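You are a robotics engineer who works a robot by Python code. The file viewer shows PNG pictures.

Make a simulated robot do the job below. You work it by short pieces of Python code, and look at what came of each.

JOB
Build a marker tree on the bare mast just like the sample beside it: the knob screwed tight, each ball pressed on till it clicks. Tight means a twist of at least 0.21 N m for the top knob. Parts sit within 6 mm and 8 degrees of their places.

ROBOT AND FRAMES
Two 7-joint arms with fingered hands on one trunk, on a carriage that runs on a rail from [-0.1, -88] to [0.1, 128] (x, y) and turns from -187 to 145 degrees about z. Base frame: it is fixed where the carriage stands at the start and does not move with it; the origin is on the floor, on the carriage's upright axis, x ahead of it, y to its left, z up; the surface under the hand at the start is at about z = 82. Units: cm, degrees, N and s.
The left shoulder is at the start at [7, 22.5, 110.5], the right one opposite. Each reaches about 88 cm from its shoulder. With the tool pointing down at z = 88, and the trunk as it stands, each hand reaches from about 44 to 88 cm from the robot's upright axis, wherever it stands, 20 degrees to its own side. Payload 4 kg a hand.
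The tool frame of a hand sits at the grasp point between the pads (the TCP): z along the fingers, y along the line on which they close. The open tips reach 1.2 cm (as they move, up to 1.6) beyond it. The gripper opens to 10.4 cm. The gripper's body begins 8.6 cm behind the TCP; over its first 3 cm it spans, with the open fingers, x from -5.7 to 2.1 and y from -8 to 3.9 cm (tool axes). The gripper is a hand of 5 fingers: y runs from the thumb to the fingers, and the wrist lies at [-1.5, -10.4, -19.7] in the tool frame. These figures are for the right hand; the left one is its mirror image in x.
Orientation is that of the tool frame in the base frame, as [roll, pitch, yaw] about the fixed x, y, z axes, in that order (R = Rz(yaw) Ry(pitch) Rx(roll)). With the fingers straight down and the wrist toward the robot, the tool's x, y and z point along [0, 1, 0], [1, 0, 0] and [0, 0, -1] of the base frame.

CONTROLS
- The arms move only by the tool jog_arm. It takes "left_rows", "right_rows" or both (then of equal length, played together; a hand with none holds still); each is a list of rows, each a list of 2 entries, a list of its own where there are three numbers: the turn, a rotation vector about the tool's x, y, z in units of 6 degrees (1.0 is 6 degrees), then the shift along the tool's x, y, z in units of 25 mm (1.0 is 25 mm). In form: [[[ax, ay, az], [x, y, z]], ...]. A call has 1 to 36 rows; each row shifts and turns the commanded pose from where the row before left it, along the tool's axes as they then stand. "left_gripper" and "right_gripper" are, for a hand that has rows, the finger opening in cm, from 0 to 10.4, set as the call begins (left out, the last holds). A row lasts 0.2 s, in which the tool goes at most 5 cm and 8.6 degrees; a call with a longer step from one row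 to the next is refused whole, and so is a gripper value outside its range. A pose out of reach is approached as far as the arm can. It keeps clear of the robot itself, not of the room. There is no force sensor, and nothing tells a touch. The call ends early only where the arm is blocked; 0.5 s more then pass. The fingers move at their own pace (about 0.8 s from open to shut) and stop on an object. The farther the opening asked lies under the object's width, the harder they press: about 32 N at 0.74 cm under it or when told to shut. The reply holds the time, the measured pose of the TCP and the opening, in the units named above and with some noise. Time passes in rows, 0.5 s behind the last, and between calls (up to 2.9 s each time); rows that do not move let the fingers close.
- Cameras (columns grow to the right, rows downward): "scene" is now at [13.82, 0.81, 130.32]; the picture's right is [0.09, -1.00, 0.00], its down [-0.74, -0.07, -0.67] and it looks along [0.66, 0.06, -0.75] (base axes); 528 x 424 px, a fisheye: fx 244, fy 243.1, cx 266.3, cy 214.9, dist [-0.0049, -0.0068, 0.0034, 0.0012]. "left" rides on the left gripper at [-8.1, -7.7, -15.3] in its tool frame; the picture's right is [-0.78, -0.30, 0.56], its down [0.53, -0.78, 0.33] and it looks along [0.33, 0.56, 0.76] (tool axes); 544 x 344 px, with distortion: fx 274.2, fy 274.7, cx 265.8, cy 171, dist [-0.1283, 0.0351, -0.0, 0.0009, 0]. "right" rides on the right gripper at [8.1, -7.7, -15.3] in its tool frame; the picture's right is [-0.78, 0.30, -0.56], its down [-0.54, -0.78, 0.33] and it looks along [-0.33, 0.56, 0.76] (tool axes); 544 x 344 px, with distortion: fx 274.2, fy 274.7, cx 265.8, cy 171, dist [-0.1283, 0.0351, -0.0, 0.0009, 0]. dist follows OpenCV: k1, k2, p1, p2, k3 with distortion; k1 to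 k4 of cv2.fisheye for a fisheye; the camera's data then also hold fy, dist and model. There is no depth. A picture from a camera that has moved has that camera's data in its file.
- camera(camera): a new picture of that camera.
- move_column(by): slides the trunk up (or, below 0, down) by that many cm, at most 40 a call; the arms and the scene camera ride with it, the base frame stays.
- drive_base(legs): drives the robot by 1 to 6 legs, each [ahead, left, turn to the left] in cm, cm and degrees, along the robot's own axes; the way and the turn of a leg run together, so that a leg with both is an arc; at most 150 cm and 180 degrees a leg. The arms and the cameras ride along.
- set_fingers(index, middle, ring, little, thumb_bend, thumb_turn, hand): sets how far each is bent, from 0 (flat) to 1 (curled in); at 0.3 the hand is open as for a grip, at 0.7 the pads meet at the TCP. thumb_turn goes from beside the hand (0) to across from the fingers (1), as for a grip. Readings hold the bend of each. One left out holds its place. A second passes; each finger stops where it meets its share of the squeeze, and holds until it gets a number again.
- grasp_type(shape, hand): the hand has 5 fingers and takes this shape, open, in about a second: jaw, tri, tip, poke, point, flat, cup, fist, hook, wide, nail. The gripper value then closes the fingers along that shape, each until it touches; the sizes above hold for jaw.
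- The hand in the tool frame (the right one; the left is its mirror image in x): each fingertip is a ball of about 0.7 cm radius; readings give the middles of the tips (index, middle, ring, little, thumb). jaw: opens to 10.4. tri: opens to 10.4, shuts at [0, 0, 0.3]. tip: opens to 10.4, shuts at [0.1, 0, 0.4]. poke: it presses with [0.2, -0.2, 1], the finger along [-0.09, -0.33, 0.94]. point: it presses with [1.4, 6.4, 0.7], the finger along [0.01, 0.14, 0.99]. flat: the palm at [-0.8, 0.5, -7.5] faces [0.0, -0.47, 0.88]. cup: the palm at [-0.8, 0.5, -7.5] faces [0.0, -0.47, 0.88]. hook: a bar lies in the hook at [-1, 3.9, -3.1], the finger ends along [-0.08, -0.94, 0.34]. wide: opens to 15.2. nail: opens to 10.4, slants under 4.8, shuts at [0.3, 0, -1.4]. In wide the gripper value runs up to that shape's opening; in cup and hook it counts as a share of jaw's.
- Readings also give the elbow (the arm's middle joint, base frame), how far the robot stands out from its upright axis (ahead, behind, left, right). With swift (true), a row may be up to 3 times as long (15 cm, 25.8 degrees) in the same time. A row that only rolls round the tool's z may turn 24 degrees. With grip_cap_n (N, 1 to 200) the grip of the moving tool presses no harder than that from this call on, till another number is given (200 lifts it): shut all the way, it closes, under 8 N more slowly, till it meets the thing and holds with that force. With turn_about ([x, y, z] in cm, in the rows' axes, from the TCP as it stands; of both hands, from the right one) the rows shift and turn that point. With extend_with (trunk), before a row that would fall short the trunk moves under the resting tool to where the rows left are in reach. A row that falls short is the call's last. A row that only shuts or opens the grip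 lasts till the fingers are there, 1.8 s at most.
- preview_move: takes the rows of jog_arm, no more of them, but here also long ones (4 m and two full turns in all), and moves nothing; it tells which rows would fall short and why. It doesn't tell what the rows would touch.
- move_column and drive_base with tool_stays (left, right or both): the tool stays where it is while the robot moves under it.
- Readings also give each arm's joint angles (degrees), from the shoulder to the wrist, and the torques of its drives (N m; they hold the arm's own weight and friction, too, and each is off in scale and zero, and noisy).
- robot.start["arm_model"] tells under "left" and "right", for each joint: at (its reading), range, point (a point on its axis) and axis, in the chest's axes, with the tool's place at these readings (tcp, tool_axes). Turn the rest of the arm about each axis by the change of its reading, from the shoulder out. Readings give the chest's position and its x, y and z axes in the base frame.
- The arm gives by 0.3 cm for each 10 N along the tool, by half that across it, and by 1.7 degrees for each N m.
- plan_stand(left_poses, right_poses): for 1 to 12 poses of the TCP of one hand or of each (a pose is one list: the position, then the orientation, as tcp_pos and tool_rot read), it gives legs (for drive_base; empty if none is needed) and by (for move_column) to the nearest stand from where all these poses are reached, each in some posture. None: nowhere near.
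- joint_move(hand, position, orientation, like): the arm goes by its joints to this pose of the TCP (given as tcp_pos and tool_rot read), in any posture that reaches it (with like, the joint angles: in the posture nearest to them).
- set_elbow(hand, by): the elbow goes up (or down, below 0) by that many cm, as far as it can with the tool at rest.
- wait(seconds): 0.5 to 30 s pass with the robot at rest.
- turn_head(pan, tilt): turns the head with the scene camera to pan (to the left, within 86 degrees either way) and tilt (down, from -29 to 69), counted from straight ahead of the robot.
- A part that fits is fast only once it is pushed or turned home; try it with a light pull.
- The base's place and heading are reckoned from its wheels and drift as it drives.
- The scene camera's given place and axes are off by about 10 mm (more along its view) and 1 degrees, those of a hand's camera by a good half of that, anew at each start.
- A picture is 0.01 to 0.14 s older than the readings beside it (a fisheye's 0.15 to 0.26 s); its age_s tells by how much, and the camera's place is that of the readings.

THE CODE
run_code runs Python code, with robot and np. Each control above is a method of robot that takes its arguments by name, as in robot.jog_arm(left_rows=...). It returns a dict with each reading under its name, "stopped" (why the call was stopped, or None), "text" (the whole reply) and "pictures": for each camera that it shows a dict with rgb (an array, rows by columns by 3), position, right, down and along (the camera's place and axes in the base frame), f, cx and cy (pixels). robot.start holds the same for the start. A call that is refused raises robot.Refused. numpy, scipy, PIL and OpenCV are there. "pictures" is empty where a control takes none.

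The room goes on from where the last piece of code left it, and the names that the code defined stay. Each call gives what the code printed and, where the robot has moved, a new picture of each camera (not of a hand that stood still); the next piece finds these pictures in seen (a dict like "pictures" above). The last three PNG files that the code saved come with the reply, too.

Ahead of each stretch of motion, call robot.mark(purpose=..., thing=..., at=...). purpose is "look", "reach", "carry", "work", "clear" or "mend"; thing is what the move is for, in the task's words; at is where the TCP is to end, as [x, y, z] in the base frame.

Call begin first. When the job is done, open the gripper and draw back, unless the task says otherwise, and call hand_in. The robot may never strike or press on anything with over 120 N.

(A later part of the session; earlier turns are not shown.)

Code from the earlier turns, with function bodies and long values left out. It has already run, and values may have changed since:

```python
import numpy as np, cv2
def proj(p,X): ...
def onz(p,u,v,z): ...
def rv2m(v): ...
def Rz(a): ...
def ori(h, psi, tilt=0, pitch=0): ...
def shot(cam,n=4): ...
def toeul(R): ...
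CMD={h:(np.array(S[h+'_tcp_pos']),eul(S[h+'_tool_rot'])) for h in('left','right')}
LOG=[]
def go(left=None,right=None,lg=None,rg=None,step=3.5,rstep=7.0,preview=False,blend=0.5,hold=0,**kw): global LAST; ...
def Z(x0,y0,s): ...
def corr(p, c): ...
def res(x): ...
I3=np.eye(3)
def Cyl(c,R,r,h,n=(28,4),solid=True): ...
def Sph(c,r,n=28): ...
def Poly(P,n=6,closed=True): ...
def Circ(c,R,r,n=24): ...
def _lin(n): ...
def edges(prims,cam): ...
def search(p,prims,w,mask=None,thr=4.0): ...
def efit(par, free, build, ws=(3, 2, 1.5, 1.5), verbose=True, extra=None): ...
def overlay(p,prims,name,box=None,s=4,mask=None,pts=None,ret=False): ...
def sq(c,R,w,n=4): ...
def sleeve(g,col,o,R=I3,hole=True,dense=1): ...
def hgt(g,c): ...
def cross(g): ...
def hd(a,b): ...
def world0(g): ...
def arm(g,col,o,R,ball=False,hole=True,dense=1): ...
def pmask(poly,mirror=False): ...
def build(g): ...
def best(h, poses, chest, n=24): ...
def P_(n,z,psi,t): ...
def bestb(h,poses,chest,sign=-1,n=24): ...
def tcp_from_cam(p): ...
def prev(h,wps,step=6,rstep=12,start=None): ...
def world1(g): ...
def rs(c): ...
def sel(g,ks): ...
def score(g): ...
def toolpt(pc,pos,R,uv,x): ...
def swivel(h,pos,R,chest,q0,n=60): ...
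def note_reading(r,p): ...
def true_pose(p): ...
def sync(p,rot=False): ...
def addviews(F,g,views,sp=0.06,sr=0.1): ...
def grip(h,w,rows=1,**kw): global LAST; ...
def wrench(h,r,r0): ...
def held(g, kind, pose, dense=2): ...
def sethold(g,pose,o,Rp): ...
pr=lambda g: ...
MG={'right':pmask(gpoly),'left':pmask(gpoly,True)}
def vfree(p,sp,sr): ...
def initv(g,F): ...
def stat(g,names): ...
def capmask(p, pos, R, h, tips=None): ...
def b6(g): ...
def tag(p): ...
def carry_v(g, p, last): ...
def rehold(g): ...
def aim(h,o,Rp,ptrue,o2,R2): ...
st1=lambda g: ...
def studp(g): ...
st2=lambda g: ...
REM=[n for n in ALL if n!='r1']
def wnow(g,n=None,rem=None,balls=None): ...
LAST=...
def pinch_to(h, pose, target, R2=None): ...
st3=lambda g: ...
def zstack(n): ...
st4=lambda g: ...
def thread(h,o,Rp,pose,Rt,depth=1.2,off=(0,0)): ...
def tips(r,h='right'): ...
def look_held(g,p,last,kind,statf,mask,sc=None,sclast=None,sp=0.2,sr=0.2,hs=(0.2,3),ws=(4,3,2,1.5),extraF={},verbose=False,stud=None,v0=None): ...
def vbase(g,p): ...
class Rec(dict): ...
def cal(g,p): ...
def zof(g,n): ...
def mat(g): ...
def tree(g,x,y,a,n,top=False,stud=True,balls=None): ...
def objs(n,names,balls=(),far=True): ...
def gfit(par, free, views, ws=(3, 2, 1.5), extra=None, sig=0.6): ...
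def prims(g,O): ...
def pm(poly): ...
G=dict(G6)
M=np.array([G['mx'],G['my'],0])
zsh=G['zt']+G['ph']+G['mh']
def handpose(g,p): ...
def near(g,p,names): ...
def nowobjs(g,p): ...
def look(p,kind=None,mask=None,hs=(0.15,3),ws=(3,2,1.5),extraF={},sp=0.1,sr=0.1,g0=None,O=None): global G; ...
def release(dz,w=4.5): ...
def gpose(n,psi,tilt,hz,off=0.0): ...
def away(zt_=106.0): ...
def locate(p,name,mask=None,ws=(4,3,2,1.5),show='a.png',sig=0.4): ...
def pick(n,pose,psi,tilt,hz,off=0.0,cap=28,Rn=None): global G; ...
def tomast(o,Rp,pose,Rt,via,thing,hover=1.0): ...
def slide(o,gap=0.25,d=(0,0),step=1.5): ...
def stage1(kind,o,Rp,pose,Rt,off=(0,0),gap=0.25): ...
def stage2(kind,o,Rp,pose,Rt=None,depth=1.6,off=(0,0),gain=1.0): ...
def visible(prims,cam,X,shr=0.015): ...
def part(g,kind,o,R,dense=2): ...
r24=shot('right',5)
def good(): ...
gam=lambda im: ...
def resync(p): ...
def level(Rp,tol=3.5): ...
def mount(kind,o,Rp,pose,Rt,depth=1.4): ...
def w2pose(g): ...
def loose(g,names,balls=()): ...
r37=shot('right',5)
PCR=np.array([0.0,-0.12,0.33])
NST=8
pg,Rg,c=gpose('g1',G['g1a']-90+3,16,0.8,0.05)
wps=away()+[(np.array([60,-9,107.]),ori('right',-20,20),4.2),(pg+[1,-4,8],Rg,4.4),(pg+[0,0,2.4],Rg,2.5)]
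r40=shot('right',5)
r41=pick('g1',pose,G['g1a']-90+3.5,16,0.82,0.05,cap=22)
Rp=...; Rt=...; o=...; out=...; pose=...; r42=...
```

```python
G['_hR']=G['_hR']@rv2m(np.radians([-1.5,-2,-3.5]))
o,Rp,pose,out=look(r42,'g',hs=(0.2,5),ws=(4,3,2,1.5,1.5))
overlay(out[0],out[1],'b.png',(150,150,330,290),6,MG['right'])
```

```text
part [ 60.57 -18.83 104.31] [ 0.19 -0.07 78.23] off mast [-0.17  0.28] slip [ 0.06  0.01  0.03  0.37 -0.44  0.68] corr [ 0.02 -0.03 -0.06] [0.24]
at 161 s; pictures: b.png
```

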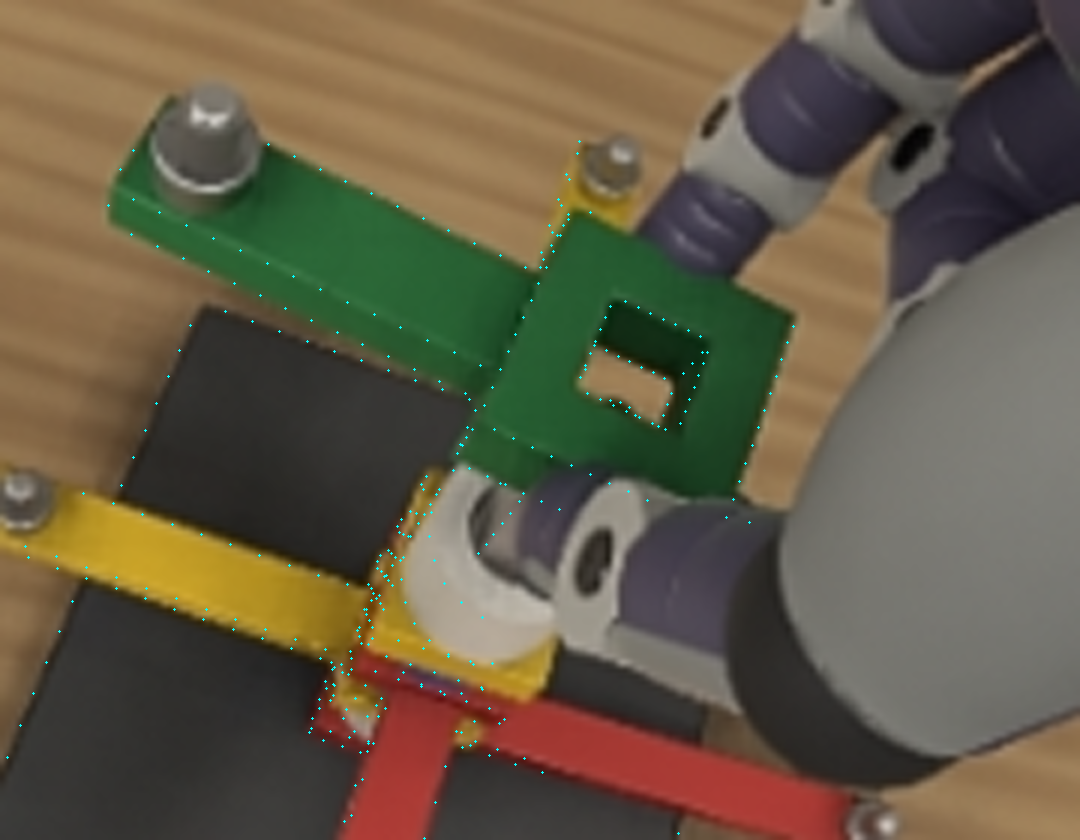

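```python
print(tips(LAST))
o,Rp,pose=stage1('g',o,Rp,pose,Rt)
```

```text
[[0.21, 2.0, 0.43], [0.39, -1.94, 0.28]]
right t 162.5 tcp [ 60.71 -19.66 103.32] err [0.01 0.01 0.05] rot err [ 0.11  0.   -0.2 ] open 2.36 q [92.4, 74.5, -94.1, 76.0, 104.6, -51.0, 5.5]
[13.7, -0.52, 6.85, 0.36, 0.28, 0.81, -0.18] [[-0.03, 1.93, 0.29], [0.39, -1.94, 0.28]]
part [ 60.73 -19.37 102.21] [ 0.8   0.77 80.76] off mast [-0.02 -0.25] slip [-0.13  0.04 -0.02  0.62  0.66 -3.55] corr [-0.    0.05 -0.01] [0.21]
at 163 s; pictures: scene, right, c.png
```

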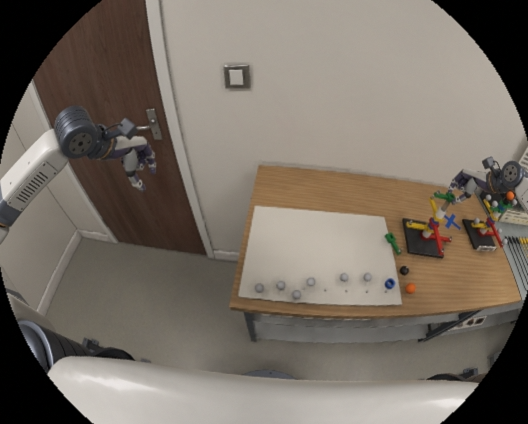

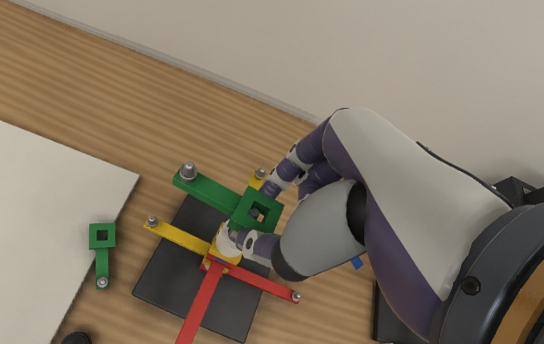

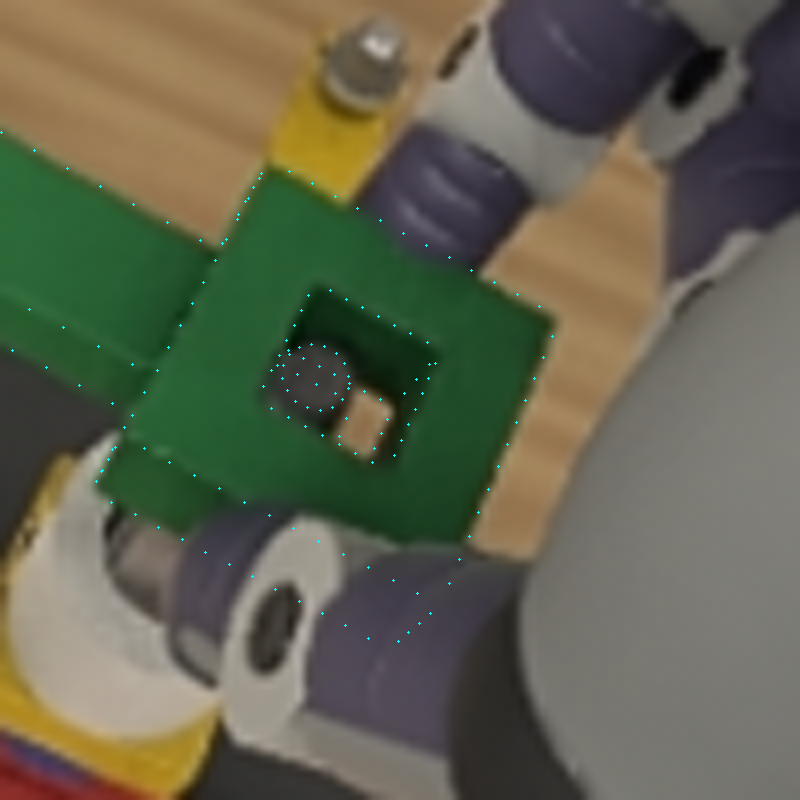

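```python
def nudge(kind,o,Rp,pose,Rt,z,mask=None):
    tp,tR=aim('right',o,Rp,pose[0],M+[0,0,z],Rt)
    r=go(right=[(tp,tR,0.3)],blend=0,rstep=3); print(tips(r))
    p=shot('right',5); o,Rp,pose,out=look(p,kind,mask=mask,hs=(0.12,4),ws=(4,3,2,1.5))
    overlay(out[0],studp(G)+part(G,kind,o,Rp),'c.png',(215,165,315,265),7); return o,Rp,pose
o,Rp,pose=nudge('g',o,Rp,pose,Rt,zsh+0.1)
```

```text
right t 163.6 tcp [ 60.64 -19.31 103.12] err [-0.07  0.12  0.01] rot err [ 0.02 -0.16 -0.11] open 2.41 q [91.1, 74.4, -93.0, 75.0, 108.4, -50.8, -0.4]
[[0.08, 1.81, 0.24], [0.3, -1.95, 0.29]]
part [ 60.67 -18.94 102.03] [-1.99 -0.25 89.  ] off mast [-0.08  0.18] slip [ 0.07  0.02 -0.01 -1.86 -0.49  4.76] corr [ 0.05  0.01 -0.03] [0.19]
at 164 s; pictures: scene, right, c.png
```

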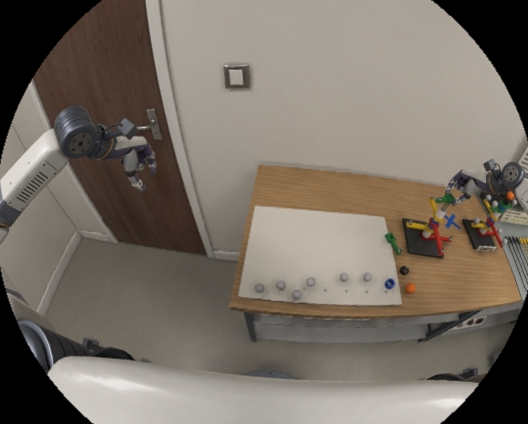

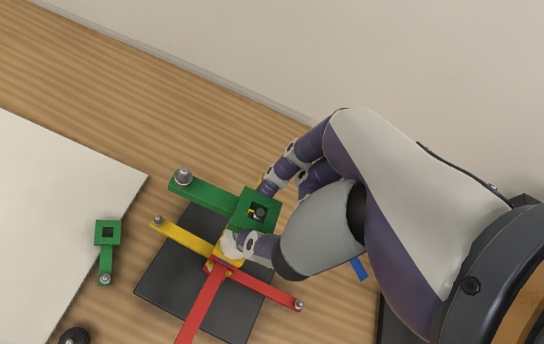

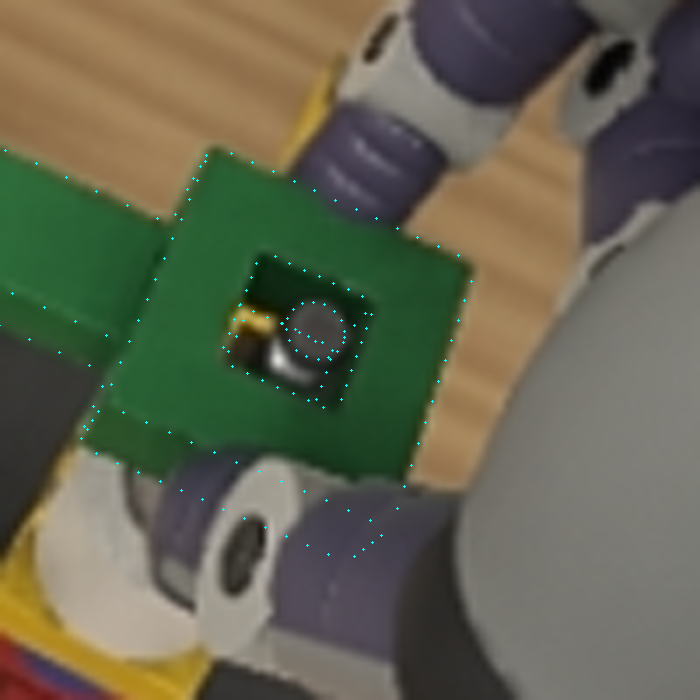

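```python
Rt2=Rz(G['ma']+90.8)@rv2m(np.radians([-0.8,0,0]))
tp,tR=aim('right',o,Rp,pose[0],M+[-0.02,0.06,zsh-0.05],Rt2)
r=go(right=[(tp,tR,0.3),(tp-[0,0,0.35],tR,0.3)],blend=0,rstep=3); print(tips(r),r['right_joint torques'])
r43=shot('right',5); o,Rp,pose,out=look(r43,'g',hs=(0.12,4),ws=(5,4,3,2,1.5))
overlay(out[0],studp(G)+part(G,'g',o,Rp),'c.png',(165,150,315,265),6)
```

```text
right t 165.0 tcp [ 60.64 -19.5  102.81] err [-0.13  0.04  0.17] rot err [ 0.03 -0.21  0.1 ] open 2.28 q [91.5, 74.4, -93.8, 76.0, 104.4, -50.4, 6.1]
[[0.02, 1.86, 0.35], [0.91, -1.96, 0.27]] [12.21, -1.32, 5.89, 1.16, 0.57, 0.35, -0.23]
part [ 60.86 -19.12 101.71] [ 0.84  5.66 82.41] off mast [ 0.11 -0.01] slip [ 0.06 -0.08  0.02  1.86  5.59 -2.73] corr [ 0.02 -0.09 -0.11] [0.26]
at 165 s; pictures: scene, right, c.png
```

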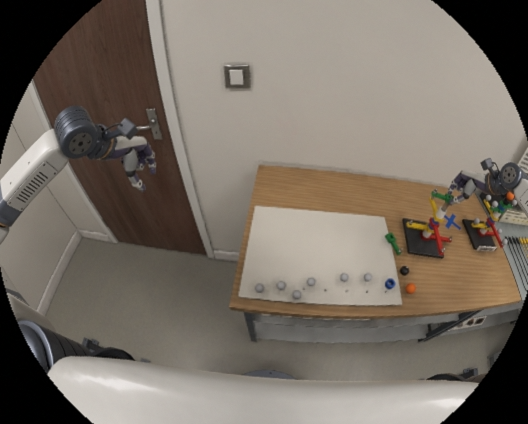

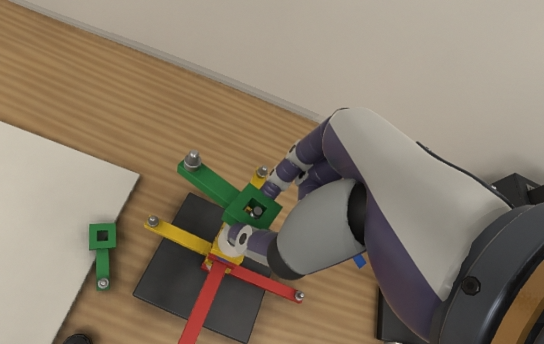

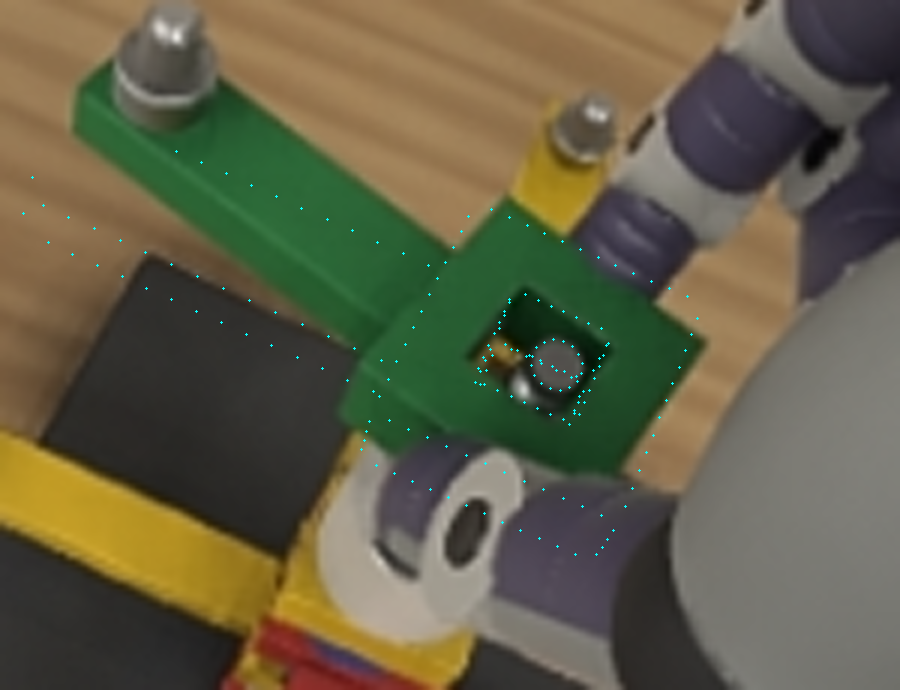

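```python
print(LAST['right_bend'],[ (x['t'],x['right_bend'][4:],x['right_fingertips'][4]) for x in LOG[-6:]])
p0,R0_=CMD['right']
robot.mark(purpose='mend',thing='green arm',at=(p0+[0,0,0.35]).tolist())
r=go(right=[(p0+[0,0,0.38],R0_,0.3)],blend=0,hold=2,rg=0,grip_cap_n=10); print(tips(r),r['right_bend'])
r44=shot('right',5)
def look_multi(p,kind,starts,mask=None,hs=(0.2,5),ws=(4,3,2,1.5)):
    # try several starting turns of the held part and keep the one with the most edge support
    global G
    G0=dict(G); best=None; import io,contextlib
    for s in starts:
        G=dict(G0); R2=G['_hR']@rv2m(np.radians(s)); G['_ho']=G['_ho']+(G['_hR']-R2)@[0,0,0.7]; G['_hR']=R2
        with contextlib.redirect_stdout(io.StringIO()): res_=look(p,kind,mask=mask,hs=hs,ws=ws)
        P=part(G,kind,res_[0],res_[1]); m=search(res_[3][0],P,1.5,MG['right'] if mask is None else mask)
        d=np.abs(((proj(res_[3][0],edges(P,res_[3][0]['position'])[0][m['idx']])-m['q'])*m['n']).sum(1)); sc_=float((m['w']**2*(d<0.5)).sum())
        if best is None or sc_>best[0]: best=(sc_,dict(G),res_)
    G=best[1]; o,Rp,pose,out=best[2]; print('part',o,toeul(Rp),'off mast',o[:2]-M[:2],'support',round(best[0])); return best[2]
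o,Rp,pose,out=look_multi(r44,'g',[(0,-3,a) for a in(-14,-8,-2,4)])
overlay(out[0],studp(G)+part(G,'g',o,Rp),'c.png',(165,140,315,265),6)
```

```text
[0.61, 1.0, 1.0, 1.0, 0.61, 0.97] [(155.6, [0.54, 1.0], [0.12, -3.06, 0.3]), (157.2, [0.62, 1.0], [-0.13, -1.92, 0.26]), (161.0, [0.61, 1.0], [0.39, -1.94, 0.28]), (162.5, [0.61, 1.0], [0.39, -1.94, 0.28]), (163.6, [0.61, 1.0], [0.3, -1.95, 0.29]), (165.0, [0.61, 0.97], [0.91, -1.96, 0.27])]
right t 166.1 tcp [ 60.65 -19.41 103.16] err [-0.12  0.13  0.14] rot err [-0.05 -0.01  0.16] open 2.56 q [91.8, 74.4, -93.6, 76.2, 104.2, -50.9, 6.4]
[[0.0, 1.91, 0.38], [0.19, -2.07, 0.39]] [0.6, 1.0, 1.0, 1.0, 0.61, 1.0]
part [ 60.74 -19.2  101.99] [-0.11  3.64 82.22] off mast [-0.   -0.09] support 96
at 166 s; pictures: scene, right, c.png
```

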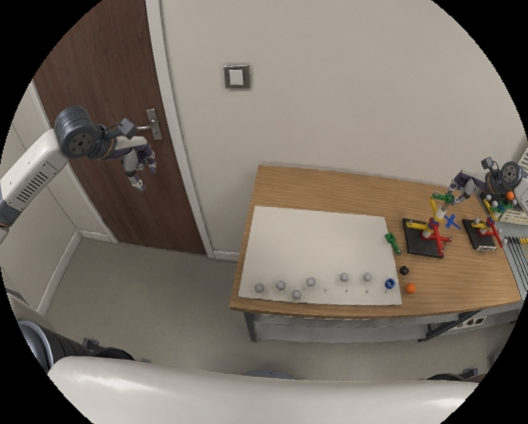

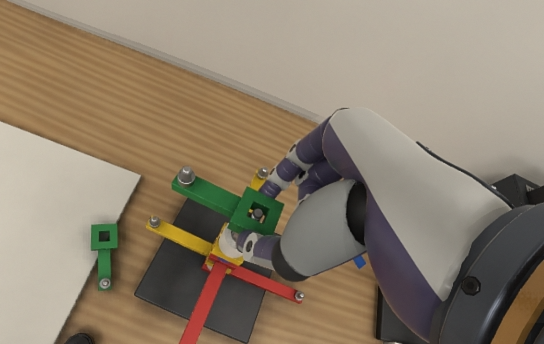

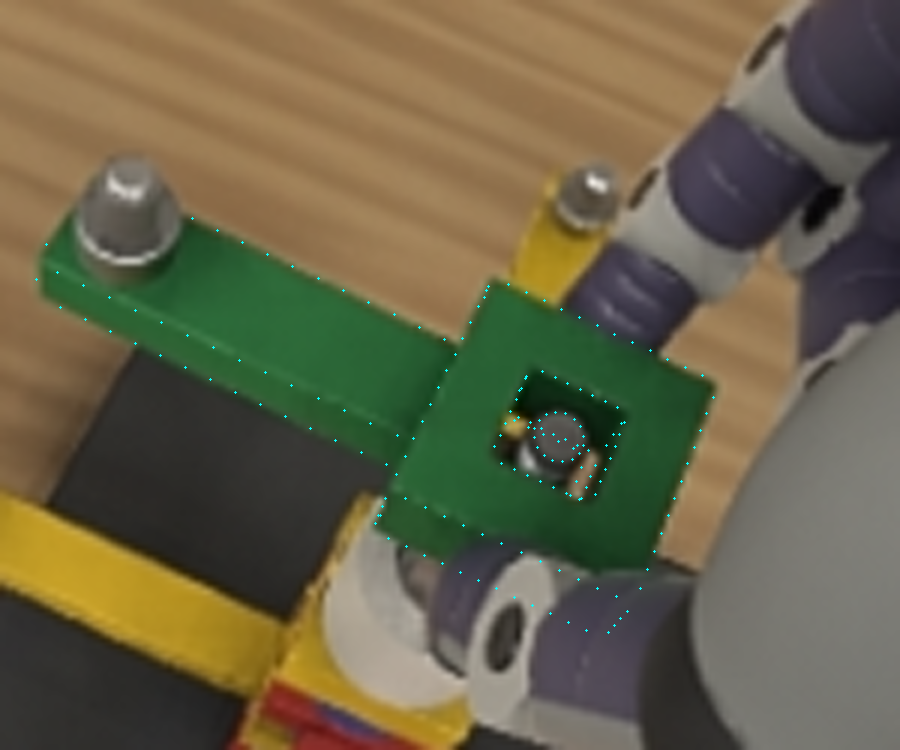

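```python
robot.mark(purpose='carry',thing='green arm',at=(CMD['right'][0]-[0,0,o[2]-zstack(NST)]).tolist())
o,Rp,pose,free=stage2('g',o,Rp,pose,Rt=Rz(G['ma']+89.7)@rv2m(np.radians([0,0.3,0])),depth=1.0,gain=0.7)
```

```text
right t 167.4 tcp [ 60.74 -19.4  102.09] err [-0.03  0.14  0.12] rot err [-0.   -0.1  -0.43] open 2.57 q [88.9, 74.0, -92.3, 73.4, 110.7, -50.0, 0.9]
[13.2, 0.17, 6.37, 0.12, 0.39, 0.74, -0.25] [[0.0, 1.91, 0.38], [0.11, -1.97, 0.25]]
part [ 60.77 -19.14 101.03] [-0.38 -0.1  85.25] off mast [ 0.03 -0.02] slip [-0.03  0.02  0.01 -0.29 -0.37  1.82] corr [0.08 0.09 0.  ] [0.2]
free
at 167 s; pictures: scene, right, c.png
```

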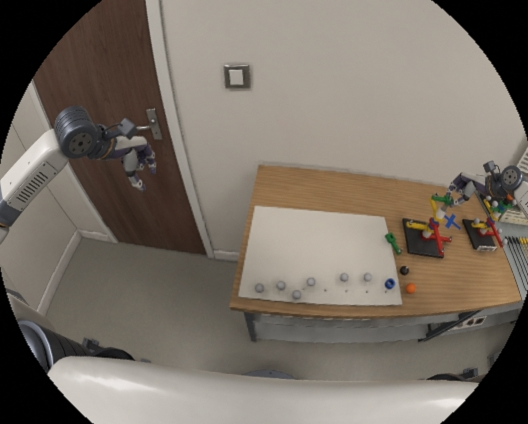

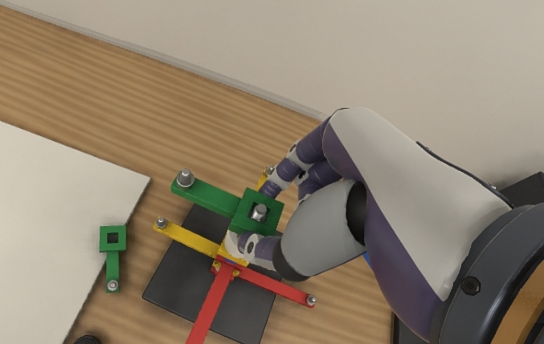

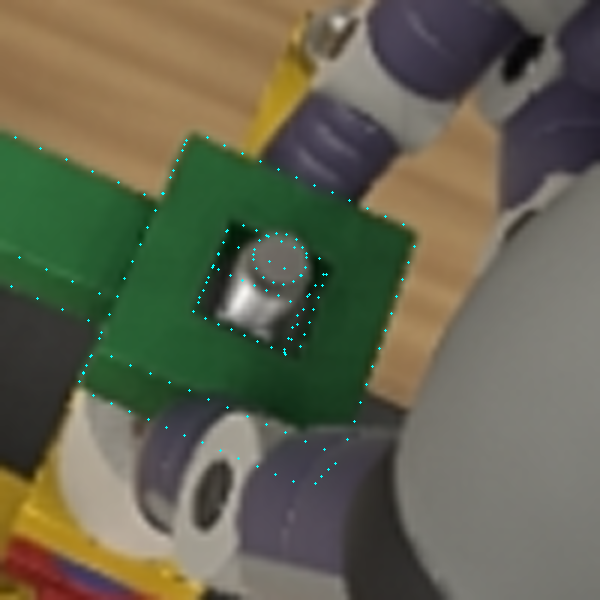

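```python
r=slide(o,gap=0.15,step=0.9)
r45=shot('right',5); o,Rp,pose,out=look(r45,'g',hs=(0.15,5),ws=(4,3,2,1.5)); print('seat',zstack(NST))
Za=Z(100,100,3.5); pc=cal(G,r37)
PEG=[onz(pc,*uv,G['zm']+0.35) for uv in[Za(440,324),Za(212,265),(95.5,159),(33.5,142)]]
pc=cal(G,r24); PEG+=[onz(pc,*uv,G['zm']+0.35) for uv in[Z(120,25,6)(254,524),Z(120,25,6)(528,178)]]
print(np.array(PEG)); print({n:(round(G[n+'x'],1),round(G[n+'y'],1)) for n in REM})
```

```text
right t 168.9 tcp [ 60.83 -19.48  99.03] err [0.06 0.06 0.01] rot err [-0.1  -0.1  -0.43] open 2.62 q [86.5, 73.5, -94.7, 72.7, 113.0, -45.7, -1.5]
[12.96, 0.96, 6.42, -0.41, 0.32, 0.69, -0.32] [[0.0, 1.91, 0.38], [0.03, -1.97, 0.32]]
part [ 60.79 -19.13  97.99] [-0.88 -0.7  85.72] off mast [ 0.04 -0.02] slip [ 0.01  0.01 -0.01 -0.63 -0.63  0.52] corr [-0.13  0.06 -0.11] [0.2]
seat 97.928073824617
[[40.24 -0.06 83.28]
 [40.25  5.91 83.28]
 [40.19 11.9  83.28]
 [40.23 17.91 83.28]
 [40.24 24.06 83.28]
 [40.38 35.82 83.28]]
{'g2': (59.3, -4.6), 'b2': (42.6, -1.5), 'B1': (44.4, 5.7), 'B2': (44.0, 12.7), 'B3': (42.1, 22.1), 'B4': (38.0, 25.8), 'B5': (40.4, 30.0), 'B6': (39.0, 35.6), 'ob': (41.0, -8.2), 'kn': (47.4, -7.7)}
at 169 s; pictures: scene, right
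```

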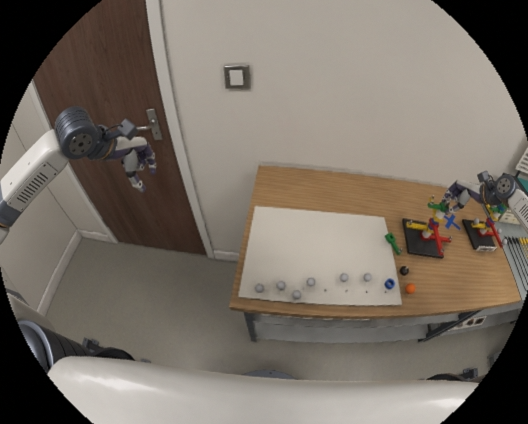

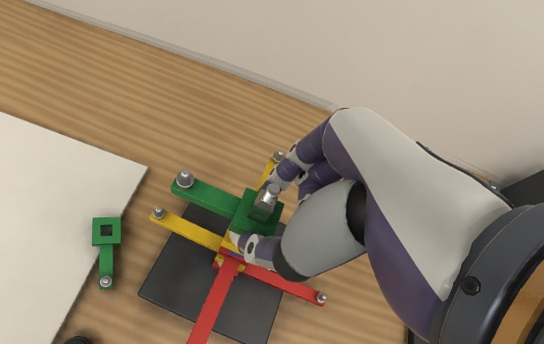

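```python
r=release(0.03,4.2); NST=9
pg,Rg,c=gpose('b2',8,14,0.75)
robot.mark(purpose='reach',thing='blue sleeve',at=pg.tolist())
wps=away(106.0)+[(np.array([53,-14,105.]),Rg,4.2),(pg+[1,-1.5,8],Rg,4.2),(pg+[0,0,2.0],Rg,2.5)]
prev('right',wps+[(pg,Rg)],4,8)
r=go(right=wps)
r46=shot('right',5); resync(r46); pose=locate(r46,'b2')
_,Rg,c=gpose('b2',8,14,0.75)
tp,tR=pinch_to('right',pose,c,Rg)
r=go(right=[(tp,tR)],step=1.1); print(tips(r),r['right_joint torques'])
r47=shot('right',5); pose=locate(r47,'b2',show='b.png'); print('pinch centre from sleeve',pose[0]+pose[1]@PCR-[G['b2x'],G['b2y'],G['zm']])
```

```text
right t 170.4 tcp [ 60.82 -19.5   99.05] err [0.05 0.04 0.06] rot err [-0.1  -0.1  -0.43] open 4.22 q [86.5, 73.5, -94.7, 72.7, 113.0, -45.8, -1.6]
14 every row is in reach
right fingertips at the last pose, as now bent (base frame): [[45.3, -1.0, 83.7], [42.4, -3.6, 88.5], [42.3, -5.3, 88.8], [42.4, -6.6, 89.2], [39.5, -1.9, 83.8]]
right t 173.8 tcp [42.54 -1.36 86.02] err [-0.05  0.35  0.02] rot err [-0.1  -0.01  0.  ] open 4.22 q [69.3, 85.6, -104.0, 122.3, 44.4, -26.3, 57.2]
corr [ 0.09 -0.01  0.1 ] [0.36]
b2 moved [ 0.05 -0.01]
right t 174.8 tcp [42.62 -1.6  84.09] err [-0.07 -0.11  0.14] rot err [ 0.17  0.03 -0.24] open 4.22 q [66.7, 83.8, -104.5, 119.5, 40.2, -23.4, 60.6]
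[[0.02, 2.81, 0.45], [0.02, -3.0, 0.3]] [8.11, 5.09, 5.48, 2.92, -0.17, 0.54, -0.17]
corr [ 0.07 -0.    0.05] [0.31]
b2 moved [ 0.01 -0.02]
pinch centre from sleeve [-0.02 -0.08  0.78]
at 175 s; pictures: scene, right, a.png, b.png
```

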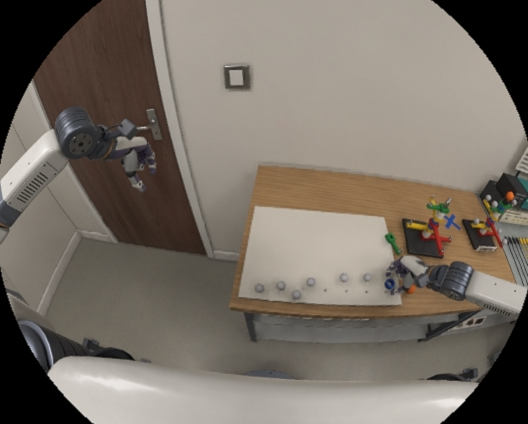

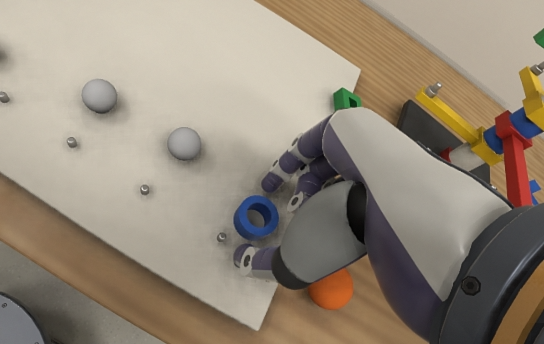

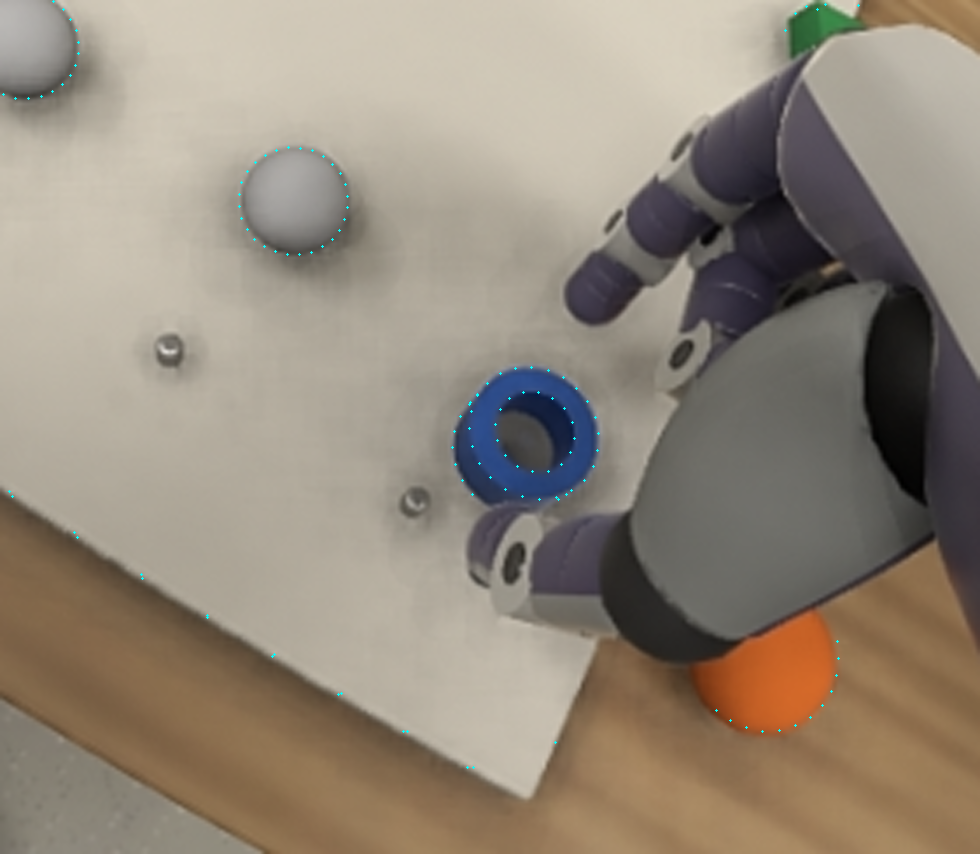

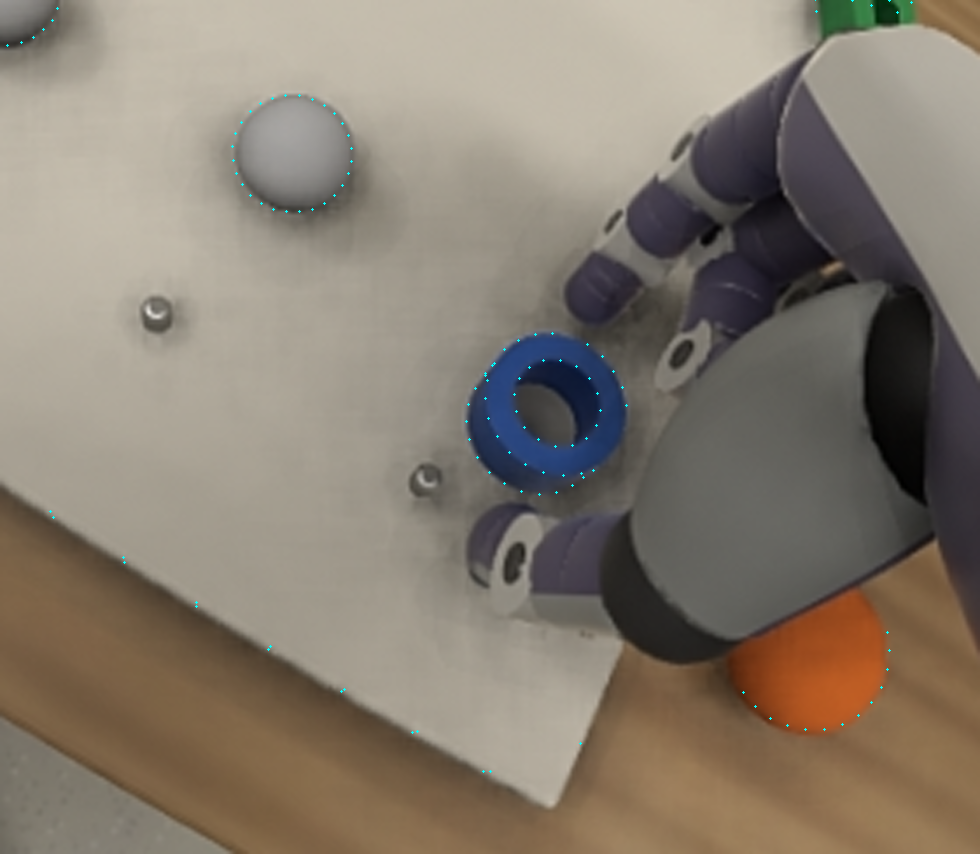

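```python
p0,R0_=CMD['right']
r=go(right=[(p0+[0,0.06,-0.1],R0_)],rg=0,grip_cap_n=10,hold=5); print(tips(r))
r48=tag(shot('right',5)); REM.remove('b2'); sethold(G,handpose(G,r48),np.array([G['b2x'],G['b2y'],G['zm']]),I3)
o,Rp,pose,out=look(r48,'b',hs=(0.25,3),ws=(6,4,3,2,1.5)); print('centre in tool',G['_ho']+G['_hR']@[0,0,0.7])
overlay(out[0],out[1],'a.png',(215,165,315,265),6,MG['right'])
if good() and level(Rp) and G['_med'][0]<0.35:
    r=tomast(o,Rp,pose,Rz(-10),lambda tp,tR:[(np.array([47,-7,100.]),tR,4.2),(tp+[-2,1.0,1.4],tR,4.0)],'blue sleeve')
    r49=shot('right',5); o,Rp,pose,out=look(r49,'b',hs=(0.15,3),ws=(5,4,3,2,1.5)); print(tips(r))
    overlay(out[0],out[1],'b.png',(215,165,315,265),6,MG['right'])
```

```text
right t 176.6 tcp [42.72 -1.58 84.09] err [ 0.03 -0.15  0.24] rot err [ 0.17  0.03 -0.24] open 2.11 q [66.6, 83.6, -104.4, 119.5, 40.0, -23.5, 60.8]
[[0.05, 1.73, 0.41], [0.06, -1.89, 0.29]]
part [42.76 -1.47 82.86] [-0.93  0.97 -0.02] off mast [-17.99  17.64] slip [-0.01  0.12 -0.07 -0.68  1.01  0.  ] corr [ 0.19  0.04 -0.01] [0.29]
centre in tool [-0.    0.02  0.45]
right t 179.5 tcp [ 60.78 -19.34 105.41] err [ 0.14 -0.26  0.08] rot err [ 0.19 -0.26 -0.11] open 2.19 q [86.0, 75.1, -83.0, 77.9, 99.6, -53.6, 6.2]
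part [ 60.86 -19.22 104.09] [ 0.52 -1.18 -9.85] off mast [ 0.11 -0.11] slip [ 0.01 -0.02 -0.08  0.32 -1.12  0.  ] corr [-0.05  0.06 -0.07] [0.22]
[[0.03, 1.67, 0.39], [0.14, -2.01, 0.26]]
at 180 s; pictures: scene, right, a.png, b.png
```

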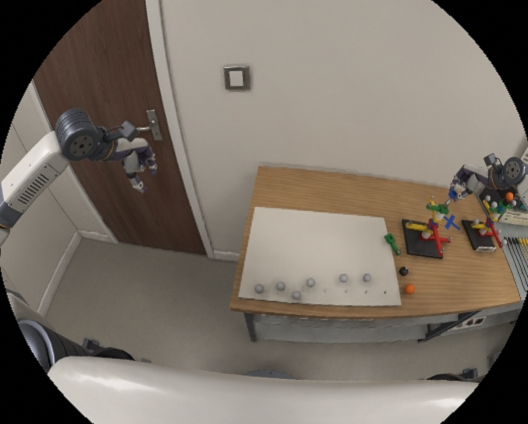

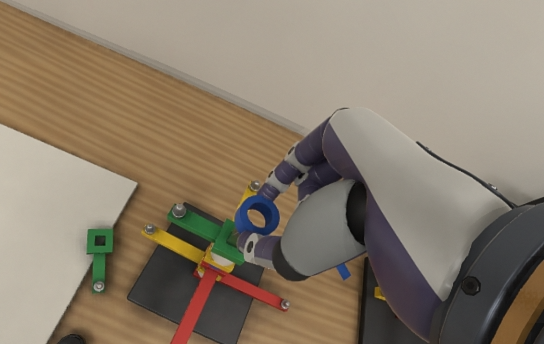

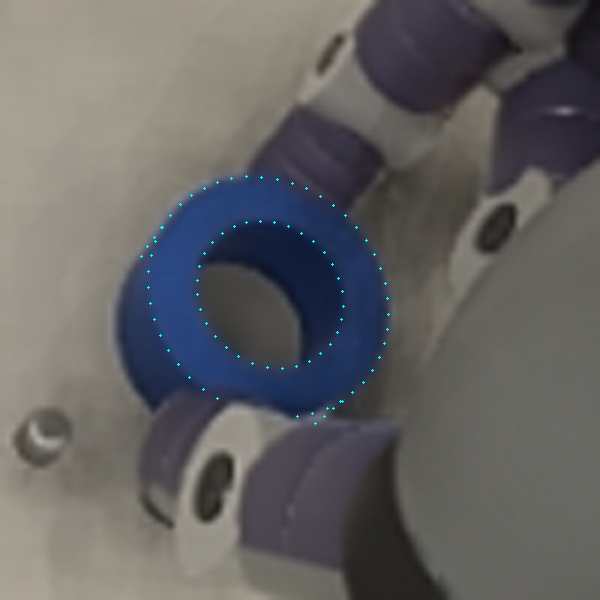

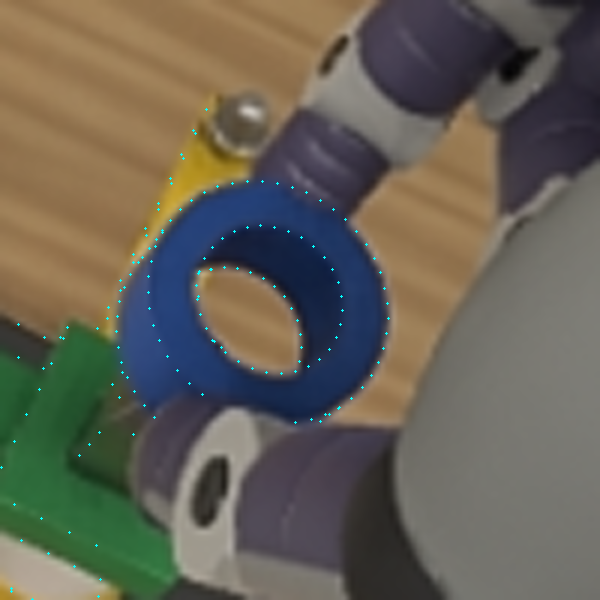

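```python
sc21=shot('scene',6)
overlay(out[0],out[1],'a.png',(125,170,305,344),6.5); overlay(cal(G,sc21),out[1],'b.png',(400,170,490,260),11)
```

```text
at 180 s; pictures: a.png, b.png
```

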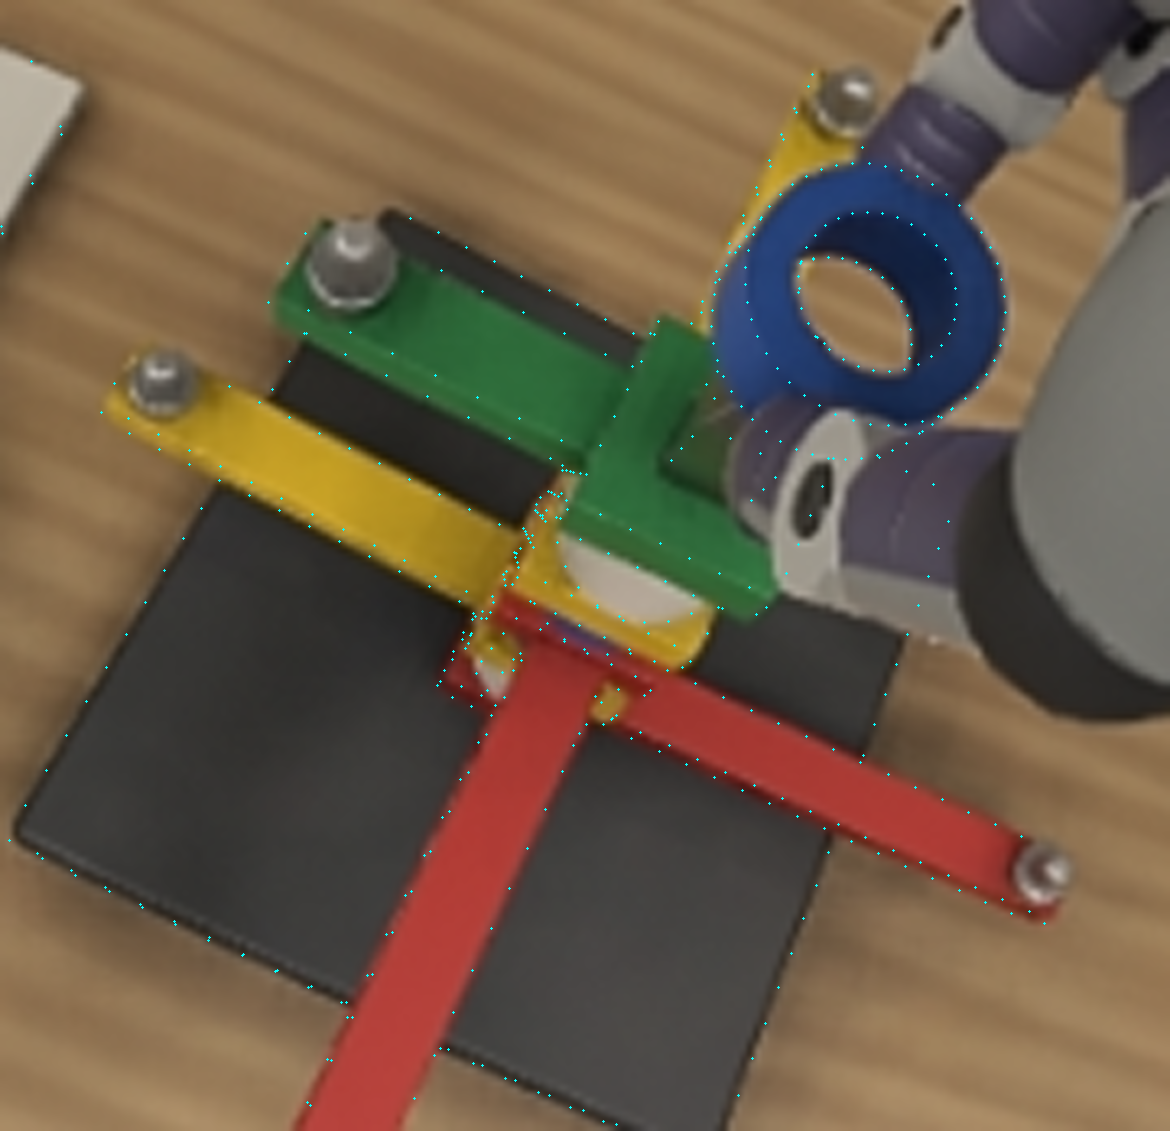

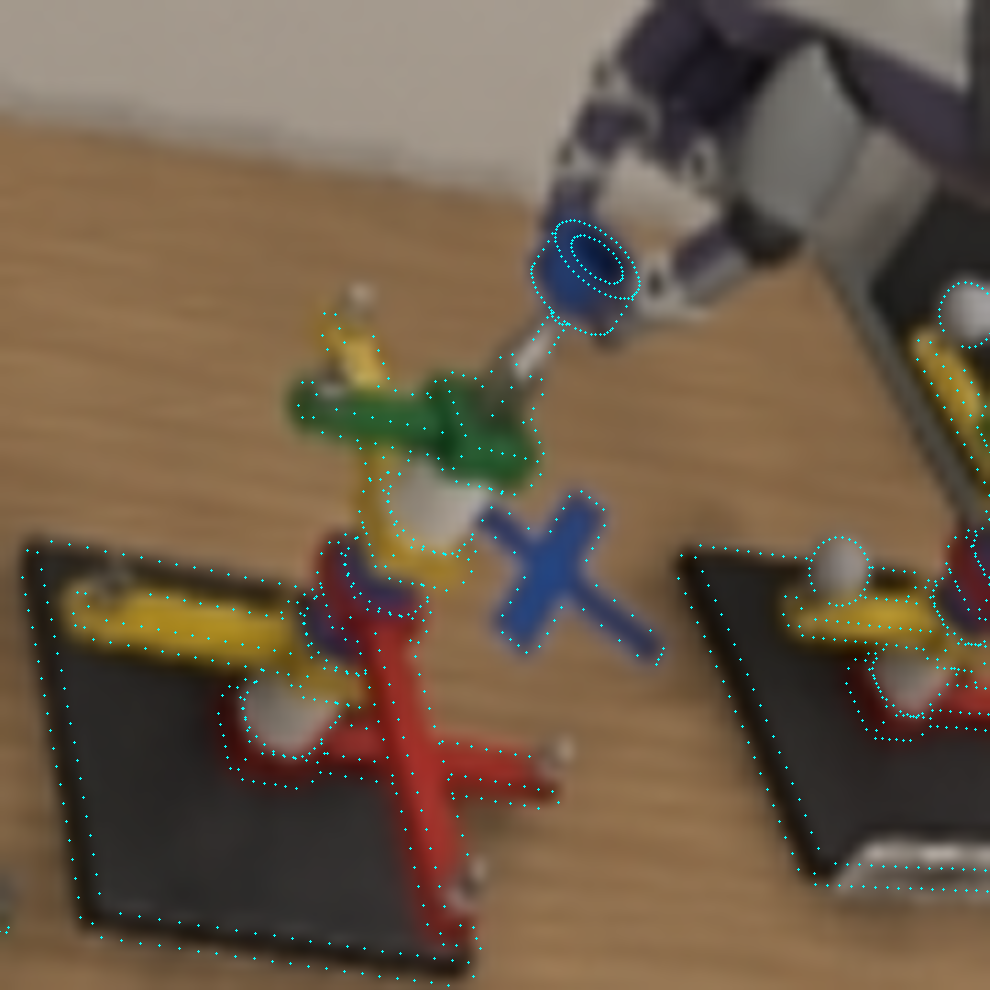

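```python
o,Rp,pose,free=mount('b',o,Rp,pose,Rz(toeul(Rp)[2]),depth=1.3)
```

```text
right t 180.8 tcp [ 60.55 -19.06 103.37] err [-0.01 -0.1  -0.08] rot err [ 0.14 -0.24 -0.07] open 2.2 q [84.2, 74.6, -83.5, 77.8, 99.4, -52.4, 6.3]
[13.12, 2.18, 6.81, 0.98, 0.3, 0.88, -0.22] [[0.03, 1.67, 0.39], [0.14, -2.01, 0.26]]
part [ 60.7  -19.01 102.16] [ 0.67 -0.66 -9.86] off mast [-0.04  0.11] slip [ 0.01  0.01 -0.02  0.47 -0.56  0.  ] corr [0.02 0.03 0.08] [0.22]
right t 182.3 tcp [ 60.64 -19.22 102.14] err [ 0.04 -0.16  0.19] rot err [ 0.14 -0.24 -0.07] open 2.13 q [82.4, 74.6, -83.7, 77.5, 99.8, -50.5, 5.5]
[12.29, 1.71, 6.35, 0.7, 0.42, 0.45, -0.3] [[0.05, 1.79, 0.44], [0.01, -1.88, 0.36]]
part [ 60.82 -19.16 100.74] [ 0.62  0.07 -9.88] off mast [ 0.08 -0.05] slip [ 0.1  -0.02  0.02  0.02  0.77  0.  ] corr [ 0.04  0.02 -0.03] [0.19]
free
right t 183.4 tcp [ 60.62 -19.22 100.89] err [ 0.02 -0.16  0.1 ] rot err [ 0.14 -0.24 -0.07] open 2.08 q [81.0, 74.3, -83.9, 77.1, 100.1, -48.9, 4.9]
[12.73, 2.19, 6.31, 0.98, 0.35, 0.58, -0.19] [[0.05, 1.79, 0.44], [0.02, -2.0, 0.33]]
part [ 60.84 -19.15  99.54] [ 0.62 -1.21 -9.88] off mast [ 0.1  -0.04] slip [-0.04  0.02  0.02  0.01 -1.39  0.  ] corr [-0.03 -0.12 -0.05] [0.25]
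seat 99.33386956159632
at 183 s; pictures: scene, right, c.png, a.png
```

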